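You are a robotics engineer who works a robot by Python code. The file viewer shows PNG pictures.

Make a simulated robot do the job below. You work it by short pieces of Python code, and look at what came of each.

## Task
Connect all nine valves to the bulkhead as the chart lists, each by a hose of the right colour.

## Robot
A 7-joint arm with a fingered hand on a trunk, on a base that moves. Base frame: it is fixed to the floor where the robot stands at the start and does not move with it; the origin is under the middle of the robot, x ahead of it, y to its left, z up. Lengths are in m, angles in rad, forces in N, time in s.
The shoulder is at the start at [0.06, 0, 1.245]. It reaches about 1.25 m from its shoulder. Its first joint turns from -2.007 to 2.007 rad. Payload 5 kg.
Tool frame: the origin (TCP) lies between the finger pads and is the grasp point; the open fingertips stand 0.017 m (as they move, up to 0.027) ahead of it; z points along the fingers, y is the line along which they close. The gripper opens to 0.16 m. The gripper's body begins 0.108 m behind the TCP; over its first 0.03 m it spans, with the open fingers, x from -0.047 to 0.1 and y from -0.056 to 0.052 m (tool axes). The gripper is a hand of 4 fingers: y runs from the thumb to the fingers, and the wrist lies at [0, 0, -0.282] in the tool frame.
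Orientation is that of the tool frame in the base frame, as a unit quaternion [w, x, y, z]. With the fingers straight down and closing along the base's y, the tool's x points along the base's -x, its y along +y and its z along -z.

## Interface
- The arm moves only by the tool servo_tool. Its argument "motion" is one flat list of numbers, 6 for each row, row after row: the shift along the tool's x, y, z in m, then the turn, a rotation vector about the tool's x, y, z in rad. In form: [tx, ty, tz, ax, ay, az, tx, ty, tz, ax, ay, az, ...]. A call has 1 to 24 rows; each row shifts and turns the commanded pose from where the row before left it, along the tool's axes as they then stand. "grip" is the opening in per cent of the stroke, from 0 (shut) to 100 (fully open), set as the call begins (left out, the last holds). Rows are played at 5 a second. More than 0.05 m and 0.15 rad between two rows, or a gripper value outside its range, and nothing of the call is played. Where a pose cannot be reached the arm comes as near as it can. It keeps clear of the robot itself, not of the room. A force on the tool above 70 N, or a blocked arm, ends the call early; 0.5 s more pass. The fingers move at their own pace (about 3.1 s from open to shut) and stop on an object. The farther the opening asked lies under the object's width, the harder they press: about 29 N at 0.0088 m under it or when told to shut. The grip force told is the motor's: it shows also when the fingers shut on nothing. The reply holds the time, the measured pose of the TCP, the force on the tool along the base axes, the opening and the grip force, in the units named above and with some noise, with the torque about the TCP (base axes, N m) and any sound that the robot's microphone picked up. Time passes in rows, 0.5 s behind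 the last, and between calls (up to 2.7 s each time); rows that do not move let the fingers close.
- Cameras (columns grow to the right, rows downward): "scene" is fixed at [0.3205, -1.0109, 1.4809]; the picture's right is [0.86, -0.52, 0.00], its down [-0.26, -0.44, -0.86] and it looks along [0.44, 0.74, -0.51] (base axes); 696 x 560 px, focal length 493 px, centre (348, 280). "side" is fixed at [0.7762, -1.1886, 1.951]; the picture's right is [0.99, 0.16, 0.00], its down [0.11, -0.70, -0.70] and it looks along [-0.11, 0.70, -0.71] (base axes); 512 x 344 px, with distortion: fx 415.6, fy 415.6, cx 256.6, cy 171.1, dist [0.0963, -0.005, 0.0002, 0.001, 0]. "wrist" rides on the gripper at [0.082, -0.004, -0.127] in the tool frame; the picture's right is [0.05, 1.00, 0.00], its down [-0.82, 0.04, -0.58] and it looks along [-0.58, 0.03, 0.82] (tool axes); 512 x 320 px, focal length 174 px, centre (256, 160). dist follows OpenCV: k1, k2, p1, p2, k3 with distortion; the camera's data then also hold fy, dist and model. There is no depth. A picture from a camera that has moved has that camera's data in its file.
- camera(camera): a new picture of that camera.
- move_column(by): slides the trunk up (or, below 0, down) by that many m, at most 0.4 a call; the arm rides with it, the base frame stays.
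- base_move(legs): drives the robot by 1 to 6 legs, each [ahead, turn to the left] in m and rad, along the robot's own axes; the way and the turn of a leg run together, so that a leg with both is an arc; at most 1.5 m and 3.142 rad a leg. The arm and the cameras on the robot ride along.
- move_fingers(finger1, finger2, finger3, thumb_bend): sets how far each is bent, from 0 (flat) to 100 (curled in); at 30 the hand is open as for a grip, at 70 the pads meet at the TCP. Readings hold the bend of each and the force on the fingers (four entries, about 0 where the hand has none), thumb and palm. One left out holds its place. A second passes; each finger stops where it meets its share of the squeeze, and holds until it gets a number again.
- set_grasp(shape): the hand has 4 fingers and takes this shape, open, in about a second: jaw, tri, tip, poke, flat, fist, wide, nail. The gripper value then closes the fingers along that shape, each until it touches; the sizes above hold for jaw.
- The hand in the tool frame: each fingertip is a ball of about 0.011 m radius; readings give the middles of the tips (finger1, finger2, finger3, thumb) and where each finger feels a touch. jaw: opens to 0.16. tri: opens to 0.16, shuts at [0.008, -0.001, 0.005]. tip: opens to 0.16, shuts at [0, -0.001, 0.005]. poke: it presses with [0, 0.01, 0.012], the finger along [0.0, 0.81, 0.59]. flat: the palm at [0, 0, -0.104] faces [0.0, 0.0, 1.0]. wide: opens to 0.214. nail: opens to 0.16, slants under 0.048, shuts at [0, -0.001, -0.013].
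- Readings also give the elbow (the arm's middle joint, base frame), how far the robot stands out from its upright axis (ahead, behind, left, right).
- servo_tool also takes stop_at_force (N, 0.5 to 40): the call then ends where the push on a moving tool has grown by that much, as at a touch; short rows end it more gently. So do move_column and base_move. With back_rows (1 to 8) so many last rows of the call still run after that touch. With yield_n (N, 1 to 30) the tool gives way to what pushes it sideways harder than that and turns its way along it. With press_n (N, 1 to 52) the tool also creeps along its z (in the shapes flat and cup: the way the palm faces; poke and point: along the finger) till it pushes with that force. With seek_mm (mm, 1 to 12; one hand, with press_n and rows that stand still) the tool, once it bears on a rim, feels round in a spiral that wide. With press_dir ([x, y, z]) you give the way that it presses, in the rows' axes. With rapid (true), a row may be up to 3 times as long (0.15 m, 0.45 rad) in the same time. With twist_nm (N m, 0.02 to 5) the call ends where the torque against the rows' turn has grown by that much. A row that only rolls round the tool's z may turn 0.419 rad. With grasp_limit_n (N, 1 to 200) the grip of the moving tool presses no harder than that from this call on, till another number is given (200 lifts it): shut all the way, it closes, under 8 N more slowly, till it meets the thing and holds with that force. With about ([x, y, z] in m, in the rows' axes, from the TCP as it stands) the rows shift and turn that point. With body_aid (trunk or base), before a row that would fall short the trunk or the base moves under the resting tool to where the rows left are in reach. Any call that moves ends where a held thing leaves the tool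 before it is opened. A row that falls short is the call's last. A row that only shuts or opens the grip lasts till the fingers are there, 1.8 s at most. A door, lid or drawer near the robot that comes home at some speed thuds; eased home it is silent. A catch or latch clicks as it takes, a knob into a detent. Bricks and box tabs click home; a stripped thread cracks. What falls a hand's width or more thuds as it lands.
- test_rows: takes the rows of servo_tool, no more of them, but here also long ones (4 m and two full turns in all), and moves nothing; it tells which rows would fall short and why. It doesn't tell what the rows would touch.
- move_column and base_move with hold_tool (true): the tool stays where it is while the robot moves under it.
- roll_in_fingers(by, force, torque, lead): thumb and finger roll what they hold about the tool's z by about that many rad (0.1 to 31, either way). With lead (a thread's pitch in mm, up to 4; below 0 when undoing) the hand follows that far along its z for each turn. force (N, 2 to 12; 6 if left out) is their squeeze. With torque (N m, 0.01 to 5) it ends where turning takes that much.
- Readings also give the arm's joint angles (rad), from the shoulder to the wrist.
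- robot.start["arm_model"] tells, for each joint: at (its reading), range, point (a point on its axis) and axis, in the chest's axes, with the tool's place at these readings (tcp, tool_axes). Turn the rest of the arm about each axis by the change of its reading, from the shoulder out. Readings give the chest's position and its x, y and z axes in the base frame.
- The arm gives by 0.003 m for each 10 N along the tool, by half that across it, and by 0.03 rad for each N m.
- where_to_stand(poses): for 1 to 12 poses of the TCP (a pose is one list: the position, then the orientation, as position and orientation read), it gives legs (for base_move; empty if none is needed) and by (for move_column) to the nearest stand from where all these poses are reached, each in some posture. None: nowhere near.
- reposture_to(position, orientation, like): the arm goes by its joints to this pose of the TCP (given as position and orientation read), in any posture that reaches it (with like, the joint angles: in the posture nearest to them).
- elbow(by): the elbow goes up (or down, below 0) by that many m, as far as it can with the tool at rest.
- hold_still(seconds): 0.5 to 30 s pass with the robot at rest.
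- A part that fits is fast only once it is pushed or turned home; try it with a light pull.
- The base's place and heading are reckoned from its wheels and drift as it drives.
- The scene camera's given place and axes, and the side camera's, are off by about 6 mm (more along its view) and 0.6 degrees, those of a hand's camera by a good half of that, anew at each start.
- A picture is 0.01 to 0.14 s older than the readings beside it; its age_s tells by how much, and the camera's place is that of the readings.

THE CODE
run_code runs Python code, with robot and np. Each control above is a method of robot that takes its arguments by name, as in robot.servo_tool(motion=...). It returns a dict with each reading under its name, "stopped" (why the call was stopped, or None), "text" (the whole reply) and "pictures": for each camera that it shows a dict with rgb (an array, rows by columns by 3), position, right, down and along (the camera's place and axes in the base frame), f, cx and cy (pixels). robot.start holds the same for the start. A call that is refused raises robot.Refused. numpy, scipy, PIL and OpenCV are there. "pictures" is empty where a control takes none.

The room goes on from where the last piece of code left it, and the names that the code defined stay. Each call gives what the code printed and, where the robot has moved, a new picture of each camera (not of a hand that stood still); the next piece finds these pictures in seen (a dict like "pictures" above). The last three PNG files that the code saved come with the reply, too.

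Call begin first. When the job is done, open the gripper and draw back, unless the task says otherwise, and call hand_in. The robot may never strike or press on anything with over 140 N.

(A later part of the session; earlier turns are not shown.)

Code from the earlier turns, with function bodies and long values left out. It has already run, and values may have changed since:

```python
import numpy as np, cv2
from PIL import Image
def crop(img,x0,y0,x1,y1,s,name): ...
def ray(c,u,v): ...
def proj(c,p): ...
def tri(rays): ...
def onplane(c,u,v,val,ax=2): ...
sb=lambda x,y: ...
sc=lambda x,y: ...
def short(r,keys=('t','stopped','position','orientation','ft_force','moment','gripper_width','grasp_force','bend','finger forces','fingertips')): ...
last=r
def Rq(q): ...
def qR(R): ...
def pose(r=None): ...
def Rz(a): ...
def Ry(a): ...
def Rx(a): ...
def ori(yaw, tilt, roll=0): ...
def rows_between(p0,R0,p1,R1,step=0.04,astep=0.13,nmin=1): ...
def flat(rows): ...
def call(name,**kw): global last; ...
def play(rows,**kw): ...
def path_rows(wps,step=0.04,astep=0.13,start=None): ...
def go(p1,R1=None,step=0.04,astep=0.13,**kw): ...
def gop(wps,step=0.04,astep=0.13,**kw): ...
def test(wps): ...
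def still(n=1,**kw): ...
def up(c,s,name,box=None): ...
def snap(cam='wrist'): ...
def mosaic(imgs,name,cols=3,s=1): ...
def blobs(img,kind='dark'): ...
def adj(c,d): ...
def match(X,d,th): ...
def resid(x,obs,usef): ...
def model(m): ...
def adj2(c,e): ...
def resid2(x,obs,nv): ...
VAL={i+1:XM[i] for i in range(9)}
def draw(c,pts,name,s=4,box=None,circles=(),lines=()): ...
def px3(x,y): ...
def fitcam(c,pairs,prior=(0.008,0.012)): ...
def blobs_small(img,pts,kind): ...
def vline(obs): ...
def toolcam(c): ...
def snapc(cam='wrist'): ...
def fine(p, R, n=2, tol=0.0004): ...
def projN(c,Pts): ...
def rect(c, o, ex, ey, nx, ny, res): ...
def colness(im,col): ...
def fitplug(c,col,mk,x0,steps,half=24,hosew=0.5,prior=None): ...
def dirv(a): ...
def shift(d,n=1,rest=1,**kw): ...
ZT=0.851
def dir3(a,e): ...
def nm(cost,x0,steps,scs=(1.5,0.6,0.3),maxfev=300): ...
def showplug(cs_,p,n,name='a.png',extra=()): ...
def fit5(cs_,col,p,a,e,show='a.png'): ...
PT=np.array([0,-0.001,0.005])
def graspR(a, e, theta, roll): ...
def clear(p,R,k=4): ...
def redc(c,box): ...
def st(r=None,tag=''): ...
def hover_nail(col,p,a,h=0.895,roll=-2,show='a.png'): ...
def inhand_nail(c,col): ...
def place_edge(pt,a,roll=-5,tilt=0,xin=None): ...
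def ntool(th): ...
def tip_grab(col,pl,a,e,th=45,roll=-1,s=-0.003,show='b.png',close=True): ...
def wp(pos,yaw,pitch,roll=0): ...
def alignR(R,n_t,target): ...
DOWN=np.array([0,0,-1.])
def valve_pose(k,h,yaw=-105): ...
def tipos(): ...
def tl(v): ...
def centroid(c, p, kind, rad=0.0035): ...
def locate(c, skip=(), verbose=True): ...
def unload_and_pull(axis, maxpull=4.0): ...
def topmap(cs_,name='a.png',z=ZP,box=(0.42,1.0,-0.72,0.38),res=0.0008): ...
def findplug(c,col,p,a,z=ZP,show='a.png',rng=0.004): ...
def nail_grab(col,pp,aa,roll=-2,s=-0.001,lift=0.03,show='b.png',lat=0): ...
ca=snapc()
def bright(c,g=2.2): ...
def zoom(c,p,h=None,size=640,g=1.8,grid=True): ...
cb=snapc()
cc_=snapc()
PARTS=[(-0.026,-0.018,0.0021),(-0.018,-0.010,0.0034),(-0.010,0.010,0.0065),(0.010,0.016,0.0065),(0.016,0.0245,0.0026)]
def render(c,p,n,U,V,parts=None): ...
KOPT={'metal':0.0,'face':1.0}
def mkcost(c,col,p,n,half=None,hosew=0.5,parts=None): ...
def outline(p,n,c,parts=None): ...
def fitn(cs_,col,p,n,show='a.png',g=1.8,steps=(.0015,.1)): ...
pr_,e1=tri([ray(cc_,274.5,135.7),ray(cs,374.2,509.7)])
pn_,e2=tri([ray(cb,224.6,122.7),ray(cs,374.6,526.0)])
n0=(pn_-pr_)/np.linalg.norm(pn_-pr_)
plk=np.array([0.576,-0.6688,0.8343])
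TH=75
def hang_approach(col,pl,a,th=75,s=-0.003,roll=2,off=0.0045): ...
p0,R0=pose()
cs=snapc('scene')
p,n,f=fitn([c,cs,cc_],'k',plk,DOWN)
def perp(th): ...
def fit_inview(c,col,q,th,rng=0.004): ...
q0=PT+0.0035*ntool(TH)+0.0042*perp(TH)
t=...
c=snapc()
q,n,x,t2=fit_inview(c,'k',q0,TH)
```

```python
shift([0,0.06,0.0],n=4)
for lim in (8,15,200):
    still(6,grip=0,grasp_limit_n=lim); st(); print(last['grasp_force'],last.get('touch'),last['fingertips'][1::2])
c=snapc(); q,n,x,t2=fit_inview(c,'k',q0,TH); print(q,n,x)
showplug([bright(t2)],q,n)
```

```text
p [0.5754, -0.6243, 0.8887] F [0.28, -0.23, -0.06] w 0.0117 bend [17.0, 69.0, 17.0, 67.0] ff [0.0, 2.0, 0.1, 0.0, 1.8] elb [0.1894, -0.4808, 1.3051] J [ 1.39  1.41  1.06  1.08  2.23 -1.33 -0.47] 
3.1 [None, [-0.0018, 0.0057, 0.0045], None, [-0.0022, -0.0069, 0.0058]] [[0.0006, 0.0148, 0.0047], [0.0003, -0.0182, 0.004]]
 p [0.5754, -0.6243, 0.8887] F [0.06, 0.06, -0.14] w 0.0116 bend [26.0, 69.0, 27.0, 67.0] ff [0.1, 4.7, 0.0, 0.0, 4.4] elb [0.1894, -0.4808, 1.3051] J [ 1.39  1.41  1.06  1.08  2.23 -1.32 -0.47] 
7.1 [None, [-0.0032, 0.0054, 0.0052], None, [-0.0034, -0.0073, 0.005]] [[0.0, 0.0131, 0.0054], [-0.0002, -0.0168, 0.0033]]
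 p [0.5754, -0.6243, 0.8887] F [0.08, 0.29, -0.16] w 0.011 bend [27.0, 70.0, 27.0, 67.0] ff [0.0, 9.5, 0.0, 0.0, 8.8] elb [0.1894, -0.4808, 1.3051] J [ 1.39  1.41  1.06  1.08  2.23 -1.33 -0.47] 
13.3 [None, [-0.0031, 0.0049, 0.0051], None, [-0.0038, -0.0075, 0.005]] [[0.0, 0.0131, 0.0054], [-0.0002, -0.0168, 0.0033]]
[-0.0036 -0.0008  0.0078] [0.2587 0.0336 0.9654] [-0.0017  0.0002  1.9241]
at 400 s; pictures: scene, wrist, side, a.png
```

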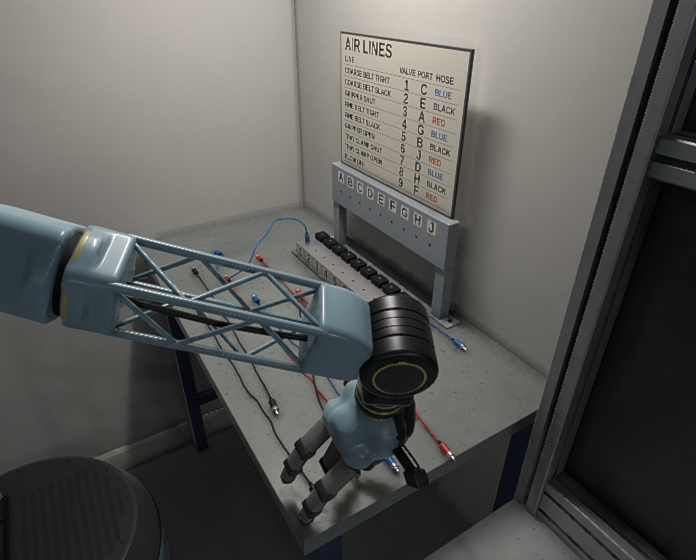

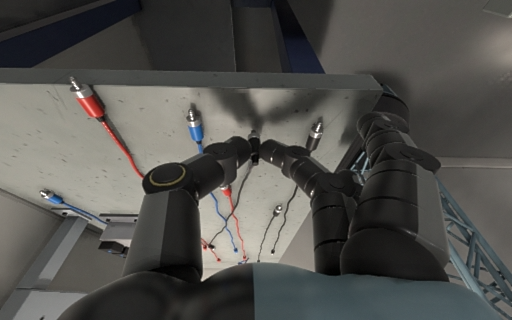

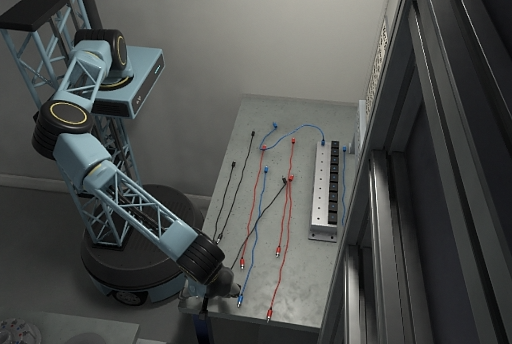

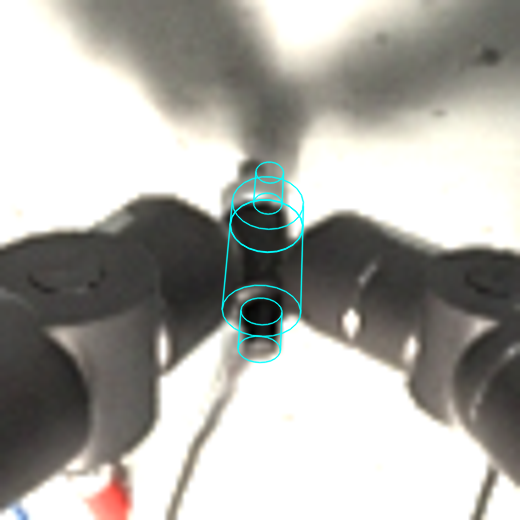

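```python
shift([0,0,0.03],n=2)
for i in range(4):
    still(6,grip=0); print(last['finger forces'],last['grasp_force'],last['gripper_width'],last.get('touch'))
    if last['finger forces'][1]>22: break
c=snapc(); q,n,x,t2=fit_inview(c,'k',q0,TH); print(q,n,x)
Image.fromarray(zoom(t2,q,g=1.3)).save('a.png')
```

```text
[0.0, 9.5, 0.0, 0.0, 8.9, 0.0] 13.2 0.011 [None, [-0.0022, 0.0047, 0.005], None, [-0.0046, -0.0072, 0.0047]]
[0.1, 9.5, 0.1, 0.1, 8.8, 0.0] 13.2 0.011 [None, [-0.0026, 0.0043, 0.0055], None, [-0.0039, -0.0072, 0.0046]]
[0.1, 9.5, 0.1, 0.0, 8.8, 0.1] 13.3 0.011 [None, [-0.0034, 0.0051, 0.0045], None, [-0.0038, -0.0076, 0.0054]]
[0.1, 9.5, 0.0, 0.1, 8.8, 0.0] 12.8 0.011 [None, [-0.0027, 0.0049, 0.0055], None, [-0.0045, -0.006, 0.0048]]
[-0.0029  0.0013  0.0103] [0.2583 0.066  0.9638] [0.0008 0.0023 3.7824]
at 407 s; pictures: scene, wrist, side, a.png
```

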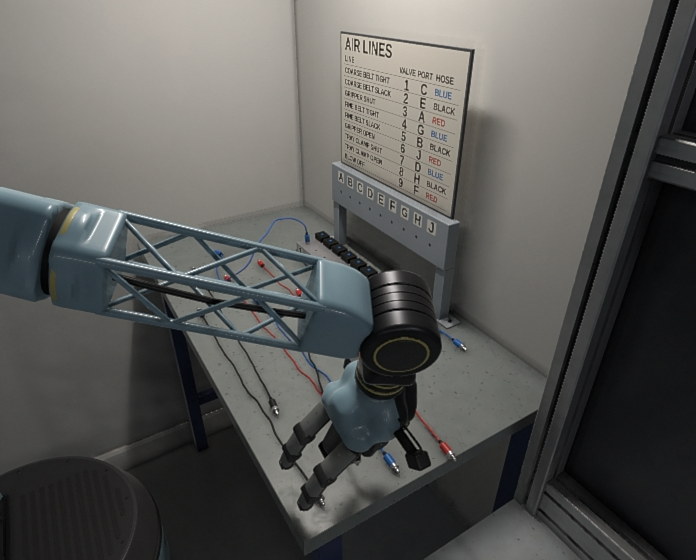

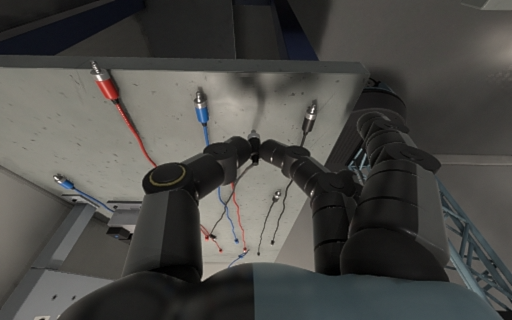

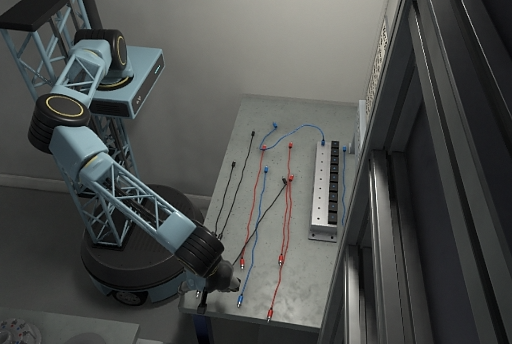

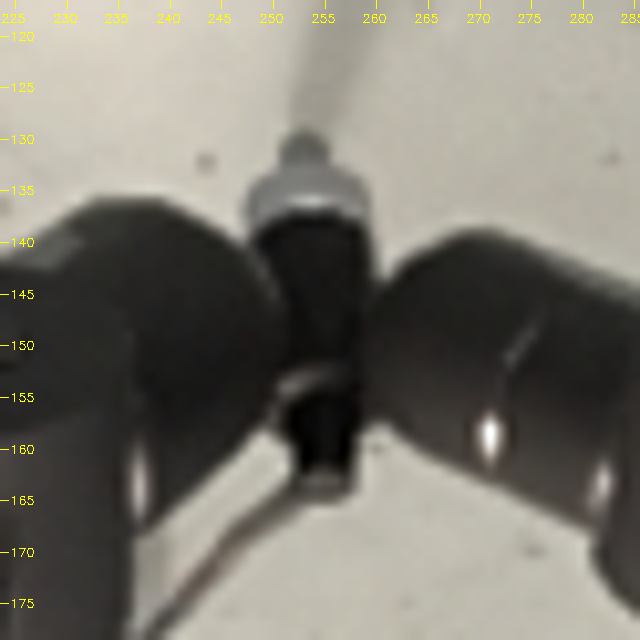

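```python
Q=PT+0.0035*ntool(TH)+0.005*perp(TH); Q[1]=-0.0018; N=ntool(TH)
CORN=np.array([0.464,-0.663,0.838]); outd=dirv(-135)
R=graspR(-135,-90,TH,0)
def at(d,dz=0): return (CORN+outd*(0.0065+d)+[0,0,dz]-R@Q,R)
W=[((0.53,-0.66,0.93),graspR(-110,-90,TH,0)),at(0.02,0.06),at(0.012,0.002)]
print(test(W),[clear(*w,k=2) for w in W])
gop(W,step=0.015); still(2); st()
c=snapc(); p0,R0=pose()
im,Pts=rect(c,[0.464,-0.663,ZT],[1,0,0],[0,-1,0],600,600,0.0002); im=im.copy(); cv2.drawMarker(im,(300,300),(0,255,0),cv2.MARKER_CROSS,20,1); Image.fromarray(im).save('b.png')
draw(c,[CORN*[1,1,0]+[0,0,ZT]],'a.png',6,(180,100,340,220),lines=outline(p0+R0@Q,R0@N,c))
```

```text
every row is in reach
fingertips at the last pose, as now bent (base frame): [[0.358, -0.633, 0.837], [0.436, -0.669, 0.844], [0.399, -0.592, 0.853], [0.457, -0.691, 0.846]] [[(0.0622, 'f2', 'table'), (0.0624, 'th', 'table')], [(0.0531, 'th', 'table'), (0.0535, 'f2', 'table')], [(0.0226, 'th', 'table'), (0.0244, 'f2', 'table')]]
 p [0.446, -0.6795, 0.8485] F [-0.11, 0.31, 0.19] w 0.01 bend [27.0, 70.0, 27.0, 67.0] ff [0.1, 9.9, 0.1, 0.0, 9.4] elb [0.053, -0.4953, 1.3263] J [ 1.65  1.35  0.96  1.31  2.28 -1.02  0.11]
at 412 s; pictures: scene, wrist, side, b.png, a.png
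```

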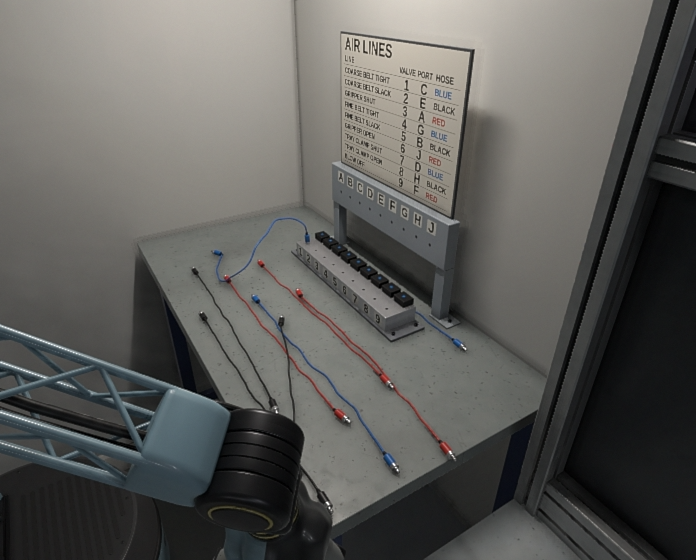

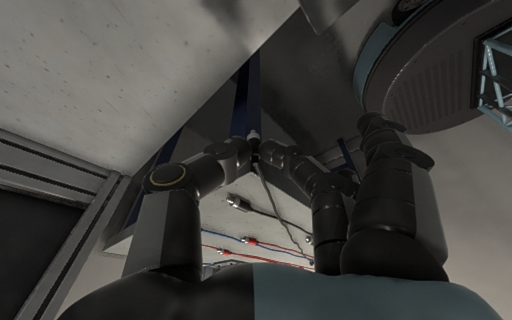

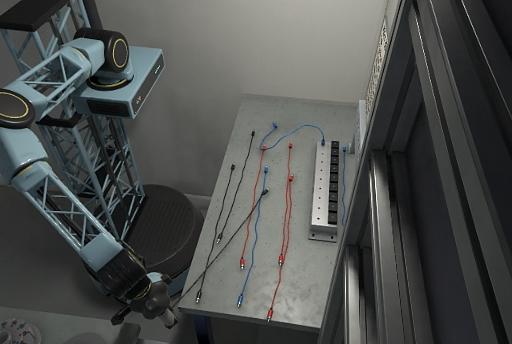

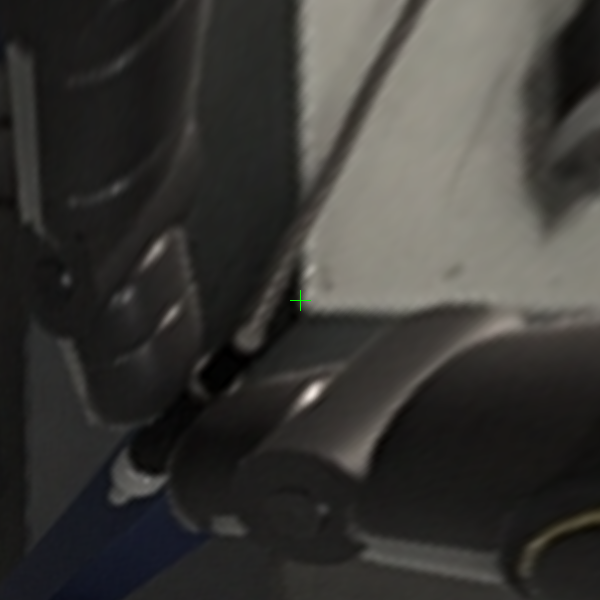

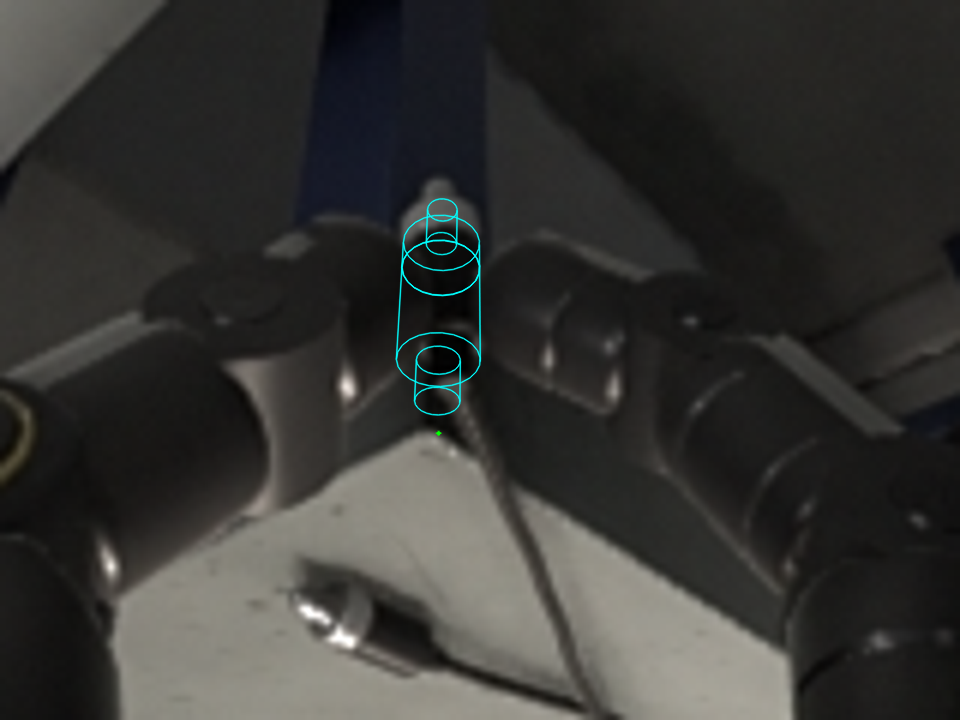

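```python
CORN=np.array([0.4645,-0.665,0.843])
go(*at(0.004),step=0.004); fine(*at(0.004),n=1)
still(3,grasp_limit_n=5); print(last['finger forces'],last['gripper_width'])
shift(-outd*0.008,n=6,rest=0,stop_at_force=1.5); p_c=pose()[0]; print('contact at',(p_c-at(0)[0])@outd,last['ft_force'],last.get('touch'))
for i in range(7):
    shift(-outd*0.001,rest=2); tc=last.get('touch'); print(round((p_c-pose()[0])@outd,4),last['mean force'],last['gripper_width'],last['finger forces'][1],tc)
    if tc and tc[1] and tc[3] and (tc[1][0]+tc[3][0])/2>-0.0008: break
c=snapc(); Image.fromarray(zoom(toolcam(c),Q,g=1.8)).save('a.png')
```

```text
[0.1, 2.1, 0.0, 0.1, 1.9, 0.1] 0.0095
STOPPED stopped in row 4: the force on the tool changed by as much as was asked; the commanded pose now lies on the row's line, as far along as the tool got
contact at 0.0002873802264385057 [-0.8, 0.4, -1.0] [None, [-0.003, 0.0052, 0.0058], None, [-0.004, -0.0063, 0.0058]]
0.0013 [-2.61, -1.42, 0.14] 0.0096 4.2 [None, [-0.0027, 0.0042, 0.0062], None, [-0.0041, -0.0067, 0.0058]]
0.0014 [-2.94, -1.83, 0.05] 0.0092 4.8 [None, [-0.0031, 0.0048, 0.0058], None, [-0.0036, -0.007, 0.006]]
0.0018 [-4.22, -3.07, 0.04] 0.0092 5.3 [None, [-0.0028, 0.0045, 0.0069], None, [-0.0045, -0.0073, 0.006]]
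0.0019 [-5.11, -3.55, 0.37] 0.0093 5.7 [None, [-0.0009, 0.0058, 0.0052], None, [-0.0048, -0.0068, 0.0054]]
0.0018 [-6.63, -5.47, 0.3] 0.0093 5.8 [None, [-0.0022, 0.0049, 0.0055], None, [-0.0042, -0.0075, 0.0067]]
0.0054 [-5.51, -0.43, 0.45] 0.0099 6.7 [None, [-0.0018, 0.007, 0.0058], None, [-0.0023, -0.006, 0.0055]]
0.0054 [-6.16, -0.71, 0.44] 0.01 7.0 [None, [-0.0014, 0.0072, 0.0056], None, [-0.0018, -0.005, 0.0047]]
at 425 s; pictures: scene, wrist, side, a.png
```

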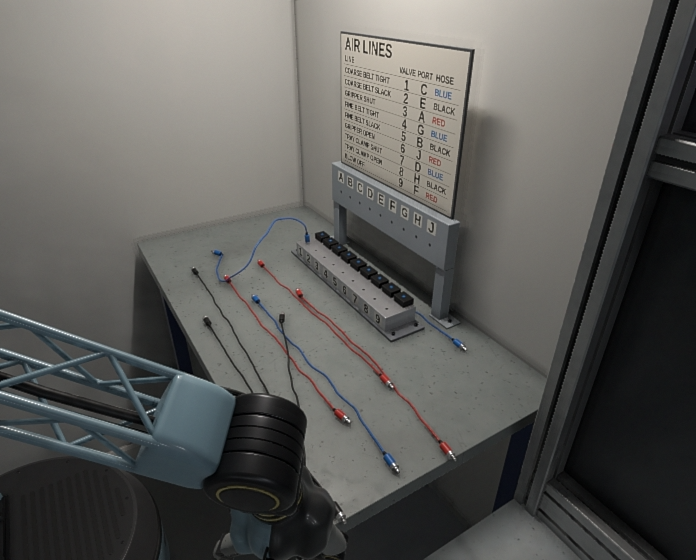

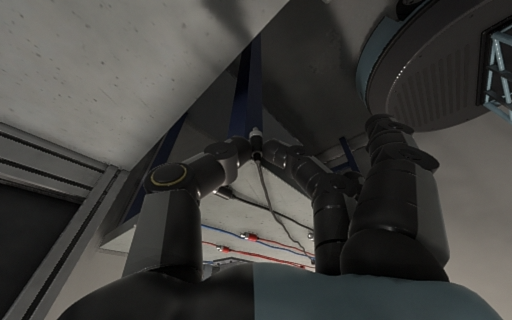

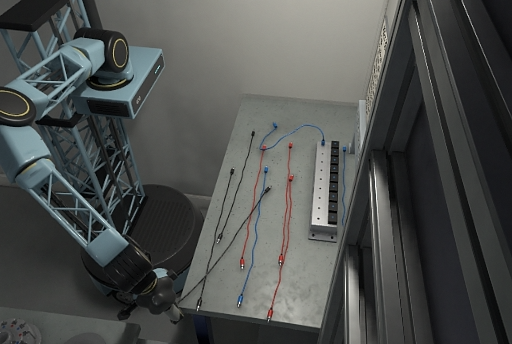

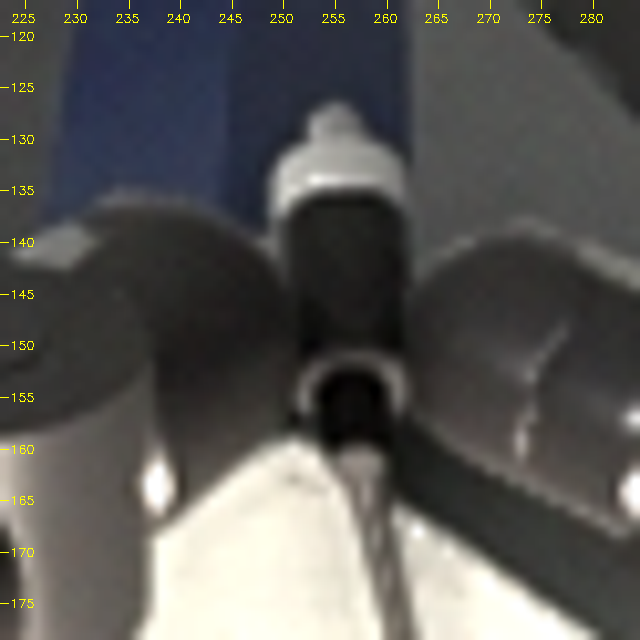

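```python
shift(outd*0.008,n=2,rest=0); still(4,grip=0,grasp_limit_n=200); print(last['finger forces'],last.get('touch'))
Q=PT+0.006*ntool(TH)+0.002*perp(TH)
gop([wp((0.45,-0.675,0.92),-135,-90),wp((0.52,-0.58,1.04),-110,-80)],step=0.025); 
still(3,grip=0); print(last['finger forces'],last.get('touch'))
c=snapc(); cs=snapc('scene'); topmap([snapc('side')],'b.png')
Image.fromarray(np.hstack([zoom(toolcam(c),Q,g=1.5),zoom(cs,pose()[0],g=1.5)])).save('a.png')
```

```text
[0.1, 10.2, 0.0, 0.1, 10.6, 0.0] [None, [-0.0028, 0.0051, 0.0058], None, [-0.0014, -0.0078, 0.005]]
[0.1, 11.2, 0.0, 0.0, 11.6, 0.1] [None, [-0.0016, 0.0056, 0.0061], None, [-0.0018, -0.0071, 0.0045]]
at 431 s; pictures: scene, wrist, side, b.png, a.png
```

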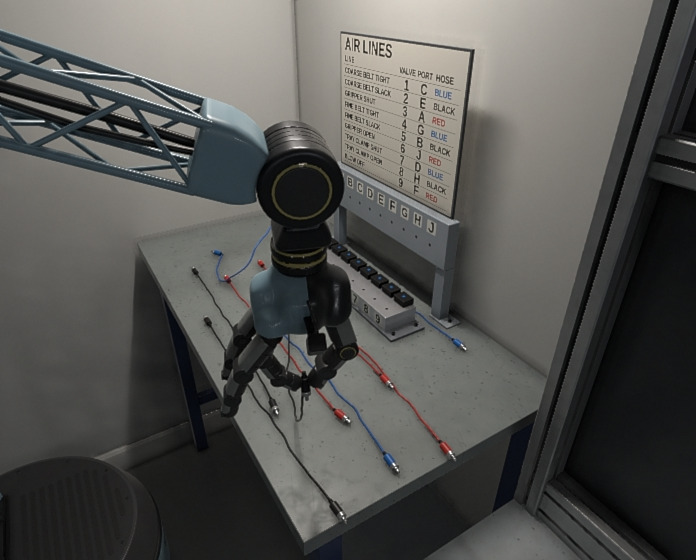

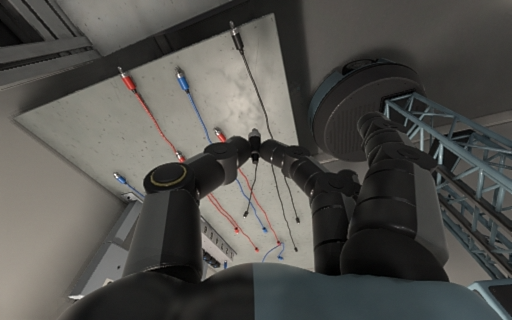

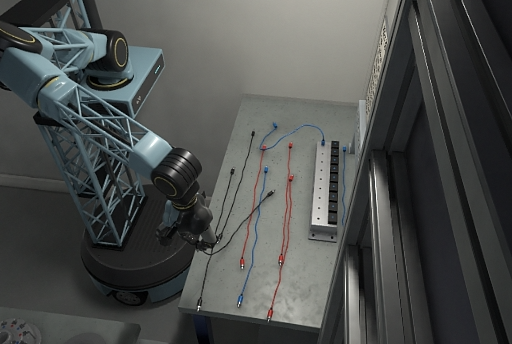

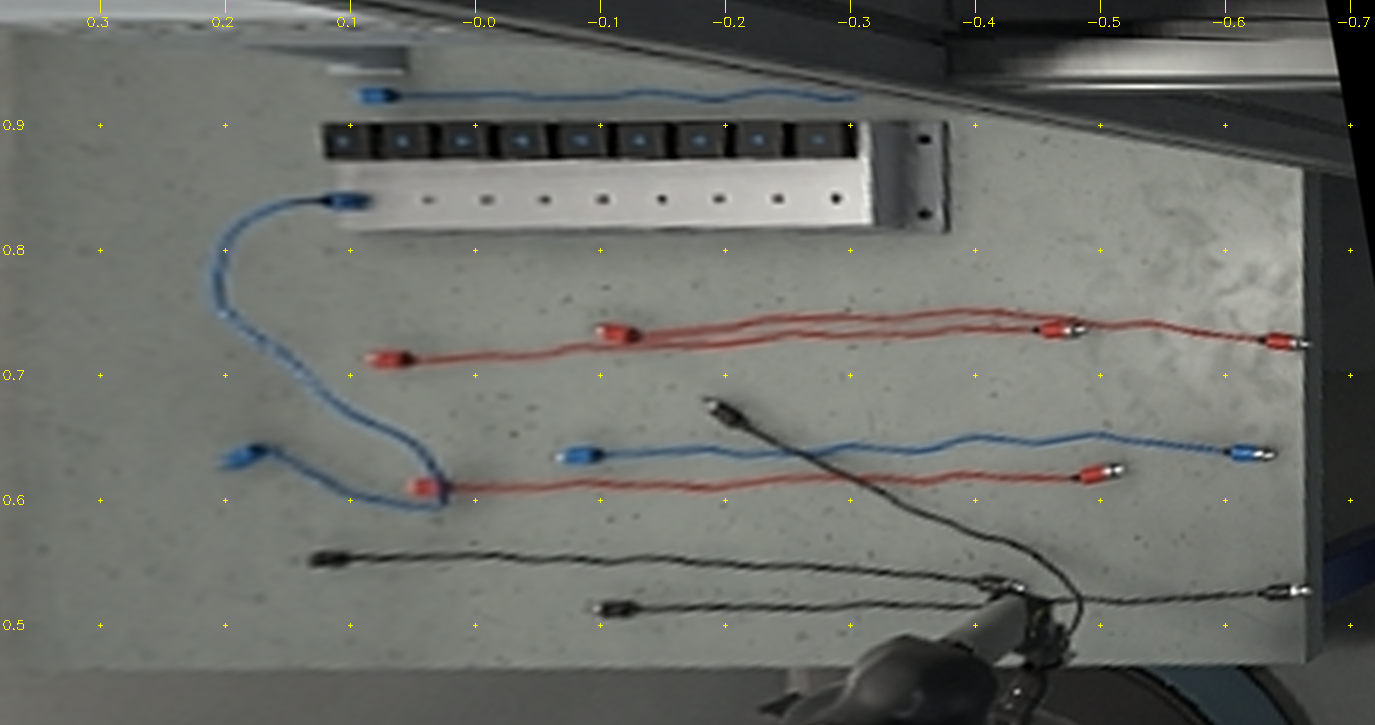

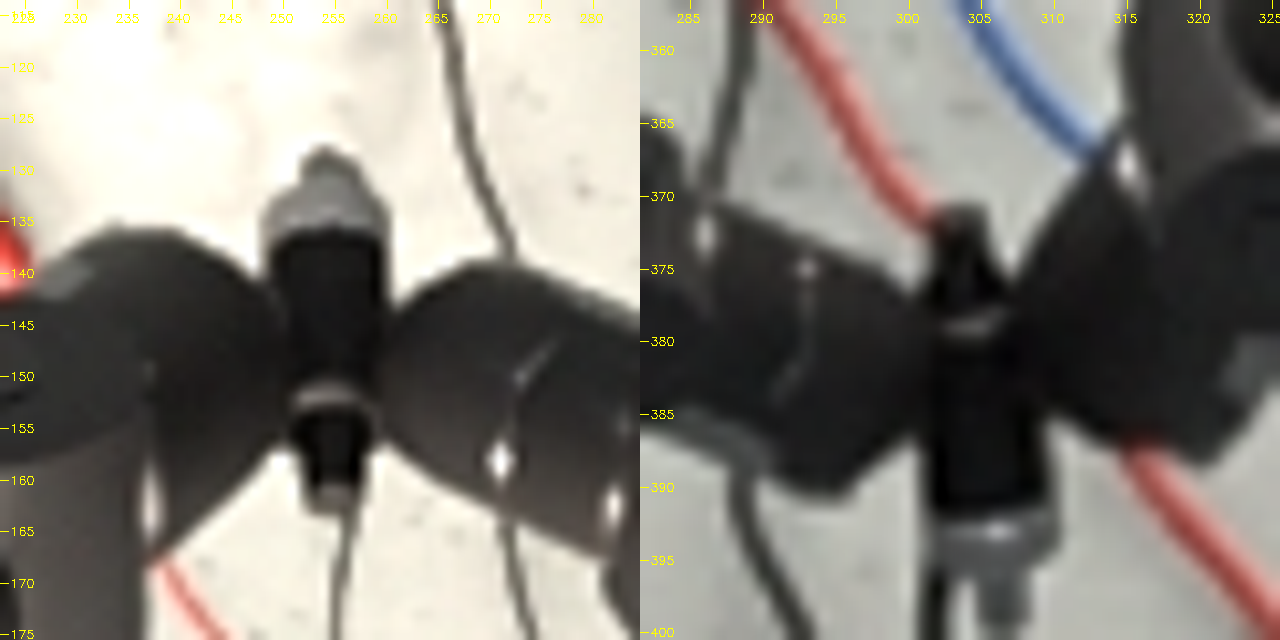

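```python
call('move_fingers',finger1=0,finger3=0); print(last['finger forces'])
W=[wp((0.57,-0.45,1.22),-95,-85),wp((0.62,-0.28,1.36),-85,-90),wp((0.62,-0.24,1.43),-80,-90),wp((0.52,-0.10,1.43),-75,-90),wp((0.425,-0.006,1.42),-75,-90)]
print(test(W))
gop(W[:3],step=0.02); st(); gop(W[3:],step=0.015); still(10); st()
cs=snapc('scene'); c=snapc()
Image.fromarray(np.hstack([zoom(toolcam(c),Q,g=1.5),zoom(cs,pose()[0],g=1.5)])).save('a.png')
```

```text
[0.0, 11.2, 0.0, 0.0, 11.5, 0.0]
every row is in reach
fingertips at the last pose, as now bent (base frame): [[0.312, -0.071, 1.434], [0.411, -0.01, 1.424], [0.298, -0.015, 1.448], [0.439, -0.002, 1.425]]
 p [0.6175, -0.2419, 1.4409] F [-0.2, -0.1, 0.5] w 0.1269 bend [3.0, 69.0, 3.0, 68.0] ff [0.1, 11.1, 0.0, 0.0, 11.3] elb [0.1769, -0.3116, 1.6185] J [ 1.34  0.72  1.54  1.36  2.67 -1.73 -0.08] 
 p [0.4278, -0.0073, 1.4304] F [0.1, -0.05, -0.36] w 0.1266 bend [3.0, 69.0, 3.0, 68.0] ff [0.0, 10.8, 0.0, 0.1, 11.2] elb [0.087, -0.3514, 1.6017] J [ 1.59  0.83  2.21  1.97  2.74 -1.6   0.47]
at 446 s; pictures: scene, wrist, side, a.png
```

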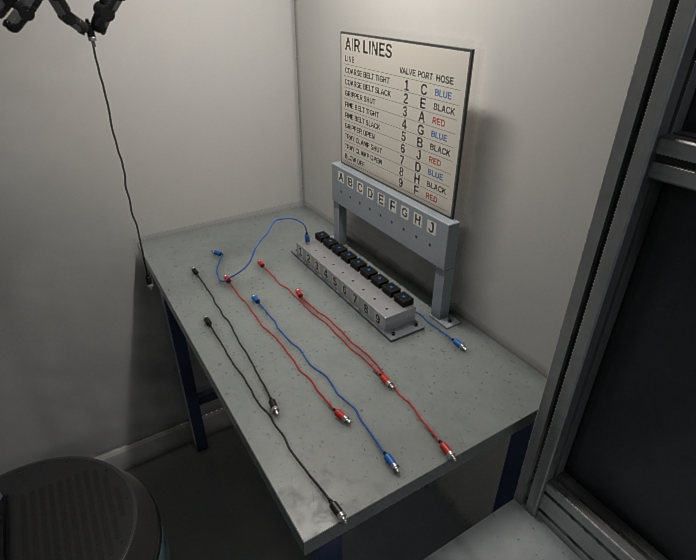

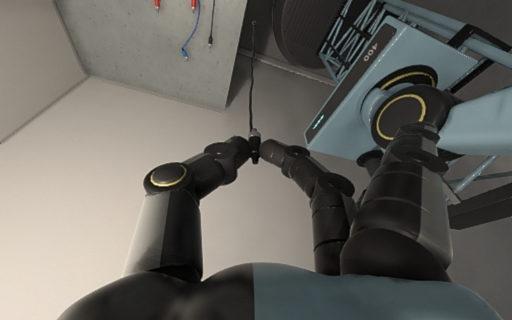

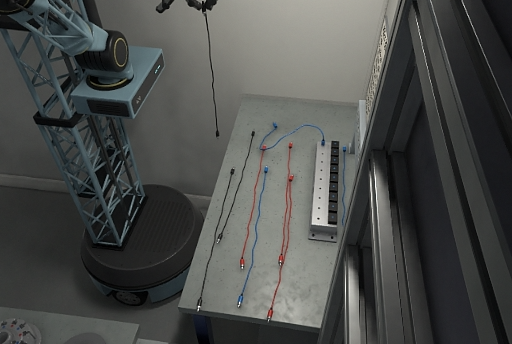

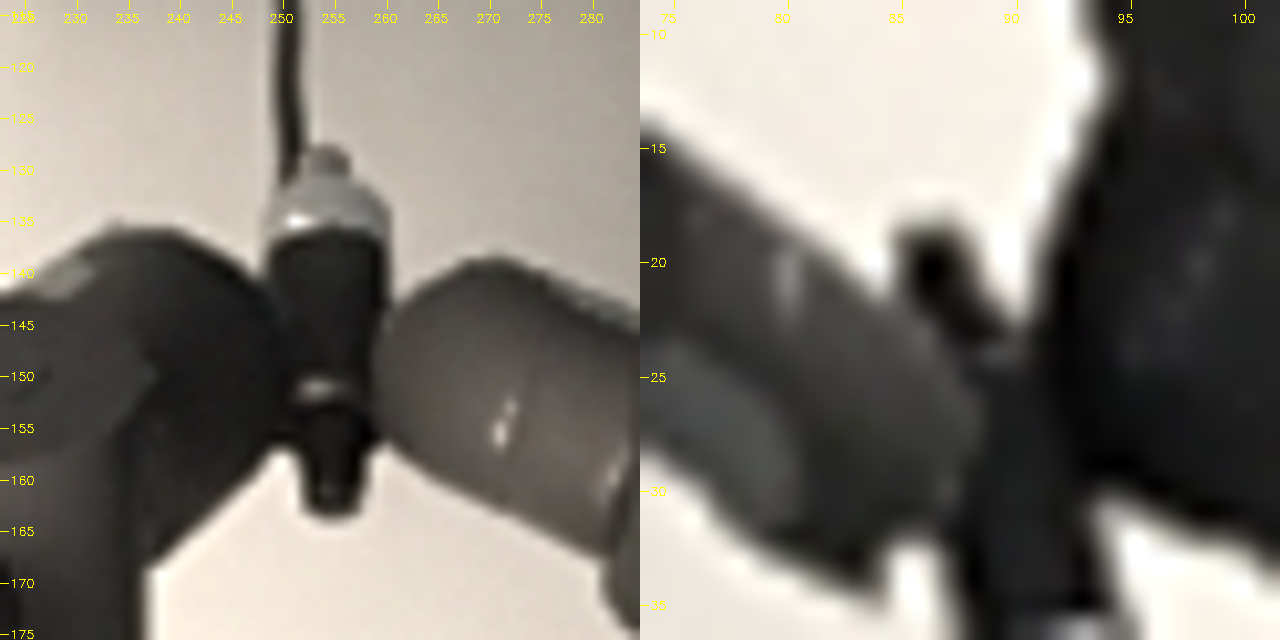

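```python
def drape_path(k,yaw,ye=None,rad=0.40,pitch0=-90,zend=1.0):
    ye=VAL[k][1] if ye is None else ye; W=[]
    for ang in (-5,10,25,40,55,66):
        f=max(ang,0)/66; t=np.radians(ang)
        W.append(wp((0.464+rad*np.sin(t),ye+(VAL[k][1]-ye)*np.sin(max(t,0))/np.sin(np.radians(66)),0.851+rad*np.cos(t)),yaw,pitch0+(-90-pitch0)*f))
    return W
W=drape_path(2,-78,rad=0.395)
print(test(W),[clear(*w,k=1) for w in W])
gop(W[:1],step=0.015); still(5); gop(W[1:],step=0.015); still(3); st()
c=snapc(); cs=snapc('scene')
Image.fromarray(np.hstack([zoom(toolcam(c),Q,g=1.5),zoom(cs,pose()[0],h=60,g=1.3,grid=False)])).save('a.png')
```

```text
every row is in reach
fingertips at the last pose, as now bent (base frame): [[0.712, -0.068, 1.026], [0.811, -0.013, 1.018], [0.7, -0.011, 1.041], [0.84, -0.007, 1.019]] [[(0.3654, 'b1', 'lwall')], [(0.3402, 'thp', 'chart')], [(0.2419, 'thp', 'chart')], [(0.1549, 'thp', 'chart')], [(0.0852, 'thp', 'chart')], [(0.0366, 'thp', 'bulk')]]
 p [0.8238, -0.0089, 1.0216] F [-0.04, 0.26, -0.02] w 0.126 bend [4.0, 69.0, 3.0, 68.0] ff [0.1, 10.4, 0.0, 0.0, 10.9] elb [0.4398, -0.3008, 1.3808] J [ 0.75  1.28  1.3   1.42  2.16 -1.26  0.31]
at 459 s; pictures: scene, wrist, side, a.png
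```

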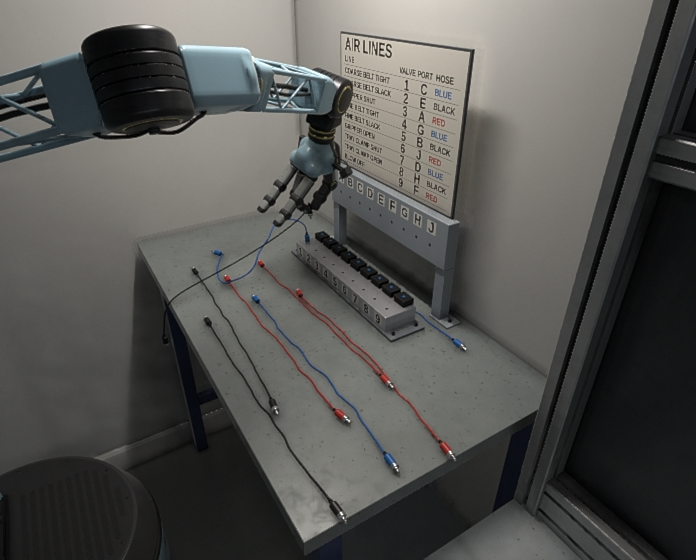

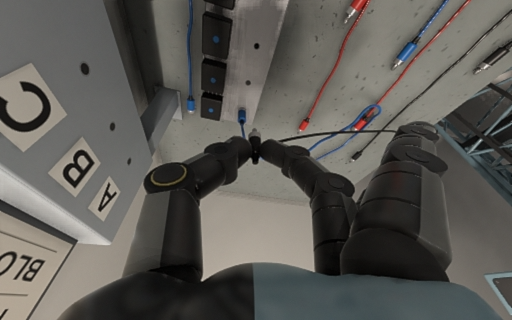

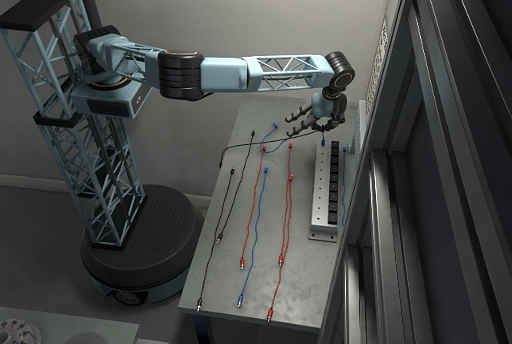

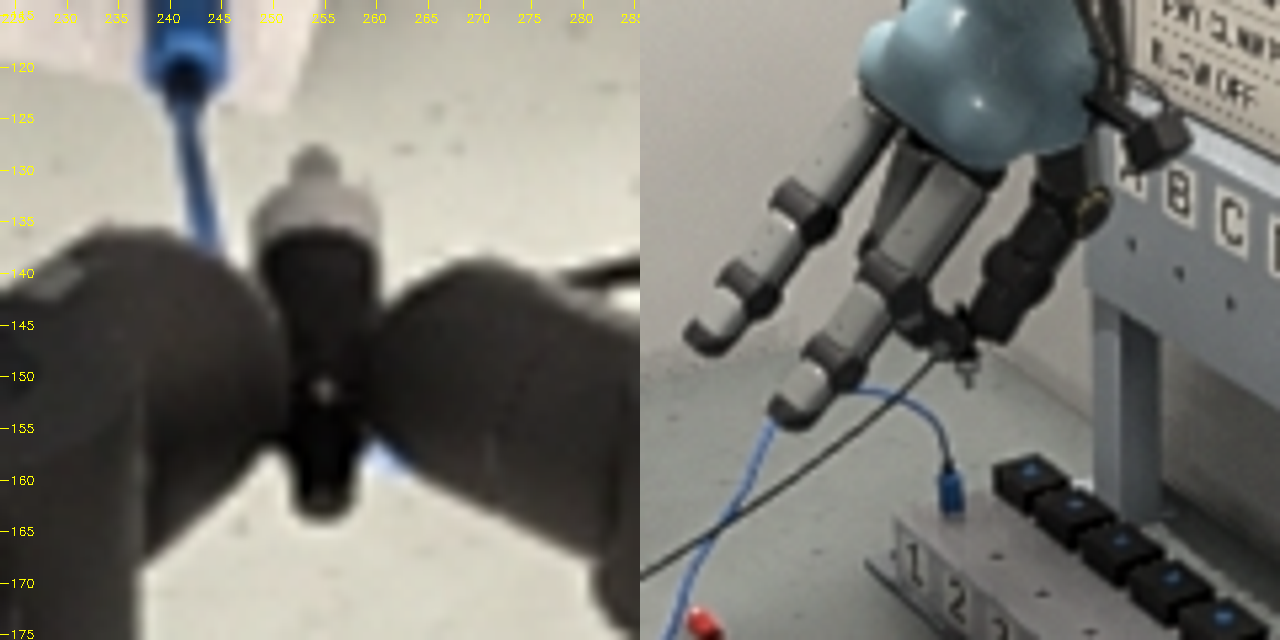

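```python
def mkcost(c,col,p,n,half=None,hosew=0.5,parts=None,balls=()):
    half=half or int(c['f']*0.034/np.linalg.norm(p-c['position']))
    u=projN(c,p-0.002*n); iu,iv=int(u[0]),int(u[1]); ss=3 if half<30 else 2
    x0_,x1_,y0_,y1_=max(iu-half,0),min(iu+half,c['rgb'].shape[1]),max(iv-half,0),min(iv+half,c['rgb'].shape[0])
    W=c['rgb'][y0_:y1_,x0_:x1_]
    U,V=np.meshgrid(x0_+(np.arange((x1_-x0_)*ss)+.5)/ss-.5,y0_+(np.arange((y1_-y0_)*ss)+.5)/ss-.5)
    wt=np.ones(W.shape[:2],np.float32)
    for b,rad in balls:
        ub=projN(c,np.array(b)); rp=c['f']*rad/((np.array(b)-c['position'])@c['along'])+1
        yy,xx=np.mgrid[y0_:y1_,x0_:x1_]; wt[np.hypot(xx-ub[0],yy-ub[1])<rp]=0
    if col=='k':
        obs=cv2.GaussianBlur(-np.log(W.astype(np.float32).max(2)+6),(0,0),0.5); gy,gx=np.gradient(obs)
        mag=np.hypot(gx,gy); sc_=wt/(1+mag/0.3); gx=gx*sc_; gy=gy*sc_
        val=np.array([KOPT.get('hose',0.0),1,1,-KOPT['metal'],-0.6*KOPT['metal'],KOPT['face'],0])
    else:
        obs=colness(W,col); val=np.array([hosew,0,1,0,0,1,0])
    def cost(p,n):
        m=val[render(c,p,n,U,V,parts)].astype(np.float32)
        m=cv2.GaussianBlur(cv2.resize(m,(x1_-x0_,y1_-y0_),interpolation=cv2.INTER_AREA),(0,0),0.6 if col!='k' else 0.8)
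        if col=='k':
            my,mx=np.gradient(m); return -60*(mx*gx+my*gy).sum()/np.sqrt((wt*(mx*mx+my*my)).sum()+1e-6)
        return (wt*((m-obs)**2-obs**2)).sum()
    return cost
def touchmean(n=4):
    T=[];F=[]
    for i in range(n):
        still(1); t=last.get('touch')
        if t and t[1] and t[3]: T.append([t[1],t[3]]); F.append([last['fingertips'][1],last['fingertips'][3]])
    return np.mean(T,0),np.mean(F,0)
def inhand(c,col,th,depth,s0=0.004,show='a.png',pivot_sd=6,g=1.5):
    t=toolcam(c); tp=np.array(c['tips']); mid=(tp[1]+tp[3])/2; mid[0]=0; mid[2]=0.0042
    def mk(x):
        n=ntool(th+x[3]); n=(n+np.array([0,np.tan(np.radians(x[2])),0])); n/=np.linalg.norm(n)
        return mid+depth*perp(th+x[3])+x[0]*n+np.array([0,x[1],0]),n
    k=mkcost(t,col,*mk([s0,0,0,0]),balls=[(tp[1],0.0105),(tp[3],0.0125)])
    cost=lambda x:k(*mk(x))+0.5*(x[3]/pivot_sd)**2+0.5*(x[2]/4)**2
    x0=min(([s0+i,j,0,0] for i in np.arange(-.004,.0041,.002) for j in (-.002,0,.002)),key=cost)
    x,f=nm(cost,x0,[.001,.0007,2,4]); q,n=mk(x); print('in hand s %.4f y %.4f yaw %.1f theta %.1f'%(x[0],q[1],x[2],th+x[3]),round(float(f),1))
    if show: showplug([bright(t,g)],q,n,show)
    return q,n
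Tm,Fm=touchmean(6); print(Tm,Fm)
dep=(Tm.mean(0)-Fm.mean(0))@perp(TH)*1.65; print('depth',dep)
KOPT.update(metal=-0.35,face=0.9,hose=0)
Q,N=inhand(c,'k',TH,dep,s0=0.006)
```

```text
[[-0.002   0.0049  0.0059]
 [-0.0019 -0.0071  0.0053]] [[ 0.0003  0.0127  0.0044]
 [-0.0002 -0.0163  0.0041]]
depth 0.0037941963718128987
in hand s 0.0058 y -0.0014 yaw -3.0 theta 74.3 -99.0
at 461 s; pictures: scene, wrist, side, a.png
```

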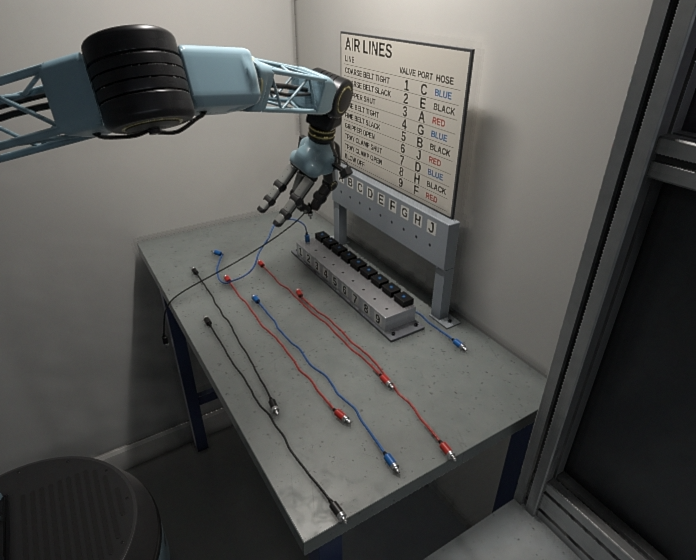

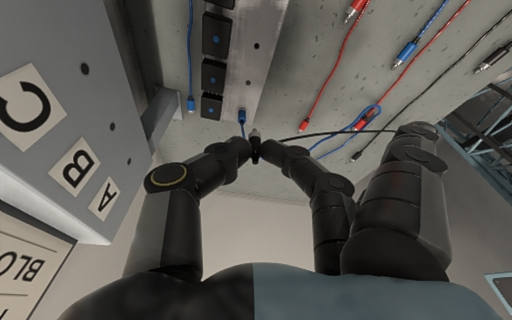

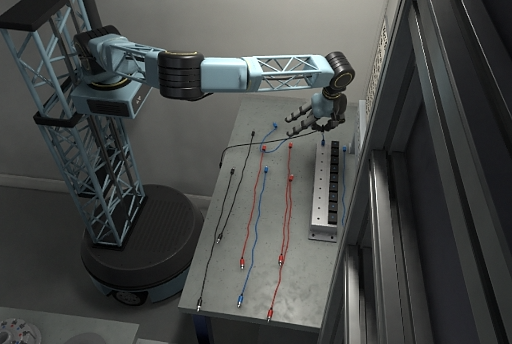

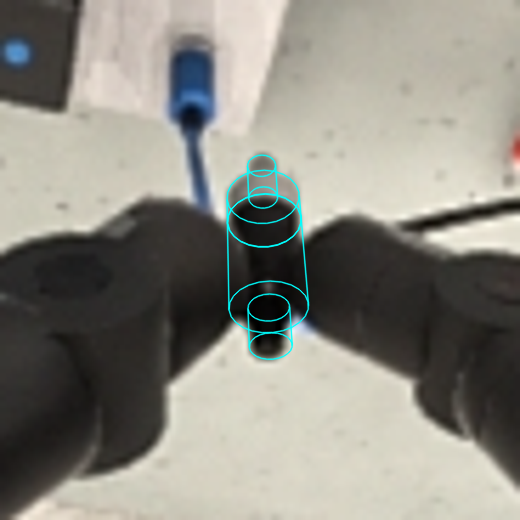

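```python
LT=0.0245
def nrm(v): return v/np.linalg.norm(v)
def tip_true(skip,verbose=False):
    c=snapc(); cc=locate(c,skip=skip,verbose=verbose); return cc['tcp']+cc['Rt']@(Q+LT*N),cc
def heard(): return 'snap' in last['text'].split('heard:')[-1] if 'heard:' in last['text'] else False
def lateral(v,ax): return v-(v@ax)*ax
def approach(H,ax,R,skip,h0=0.012,show='a.png'):
    # H hole centre, ax insertion direction
    T=H-ax*h0-R@(Q+LT*N); go(T,R,step=0.01); still(2)
    for i,h in enumerate((0.006,0.003,0.0025,0.0025,0.002)):
        tp,cc=tip_true(skip,verbose=(i==0)); e=H-ax*h-tp; le=np.linalg.norm(lateral(e,ax))
        print('  gap %.4f lateral'%((H-tp)@ax),lateral(-e,ax))
        if i>=2 and le<0.0008: break
        if i==0:
            p0,R0=pose(); play(rows_between(p0,R0,p0+e,R,0.005,0.05)+[[0]*6])
        else: shift(e*(1 if i<2 else 0.7),stop_at_force=3)
    if show: 
        u=projN(cc,H).astype(int); draw(bright(cc,1.2),[H],show,8,(u[0]-45,max(u[1]-30,0),u[0]+45,max(u[1]-30,0)+75),lines=outline(cc['tcp']+cc['Rt']@Q,cc['Rt']@N,cc))
def touchdown(H,ax,skip,d=0.0095,f=4):
    shift(ax*d,n=8,rest=0,stop_at_force=f); still(3)
    tp,cc=tip_true(skip); print('  depth %.4f lateral'%((tp-H)@ax),lateral(tp-H,ax),'F',last['mean force']); return (tp-H)@ax,lateral(tp-H,ax),cc
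def valve_R(yaw): return alignR(graspR(yaw,-90,np.degrees(np.arctan2(N[2],N[0])),0),N,DOWN)
R=valve_R(-80); H=VAL[2]; skip=(0,1)
print(clear(H+0.009*DOWN-R@(Q+LT*N),R,5))
go(H-0.04*DOWN-R@(Q+LT*N),R,step=0.012)
approach(H,DOWN,R,skip)
d,le,cc=touchdown(H,DOWN,skip)
u=projN(cc,H).astype(int); draw(cc,[H],'b.png',8,(u[0]-45,u[1]-30,u[0]+45,u[1]+45))
```

```text
[(-0.0077, 'th', 'coil'), (0.0014, 'thm', 'coil'), (0.0071, 'th', 'block'), (0.0102, 'f2', 'block'), (0.0117, 'thd', 'coil')]
locate err [-0.0014  0.0013 -0.0004  0.002   0.0014  0.0034] [(2, 0.1), (3, 0.0), (9, 0.1), (10, 0.1), (19, 0.1), (20, 0.1)]
  gap 0.0107 lateral [-0.0024 -0.0001  0.    ]
  gap 0.0057 lateral [0.0013 0.0026 0.    ]
  gap 0.0046 lateral [-0.0003 -0.0027  0.    ]
  gap 0.0026 lateral [-0.0002  0.0004  0.    ]
STOPPED stopped in row 8: the force on the tool changed by as much as was asked; the commanded pose now lies on the row's line, as far along as the tool got
  depth 0.0019 lateral [0.0014 0.0008 0.    ] F [0.12, -0.55, 0.94]
at 472 s; pictures: scene, wrist, side, a.png, b.png
```

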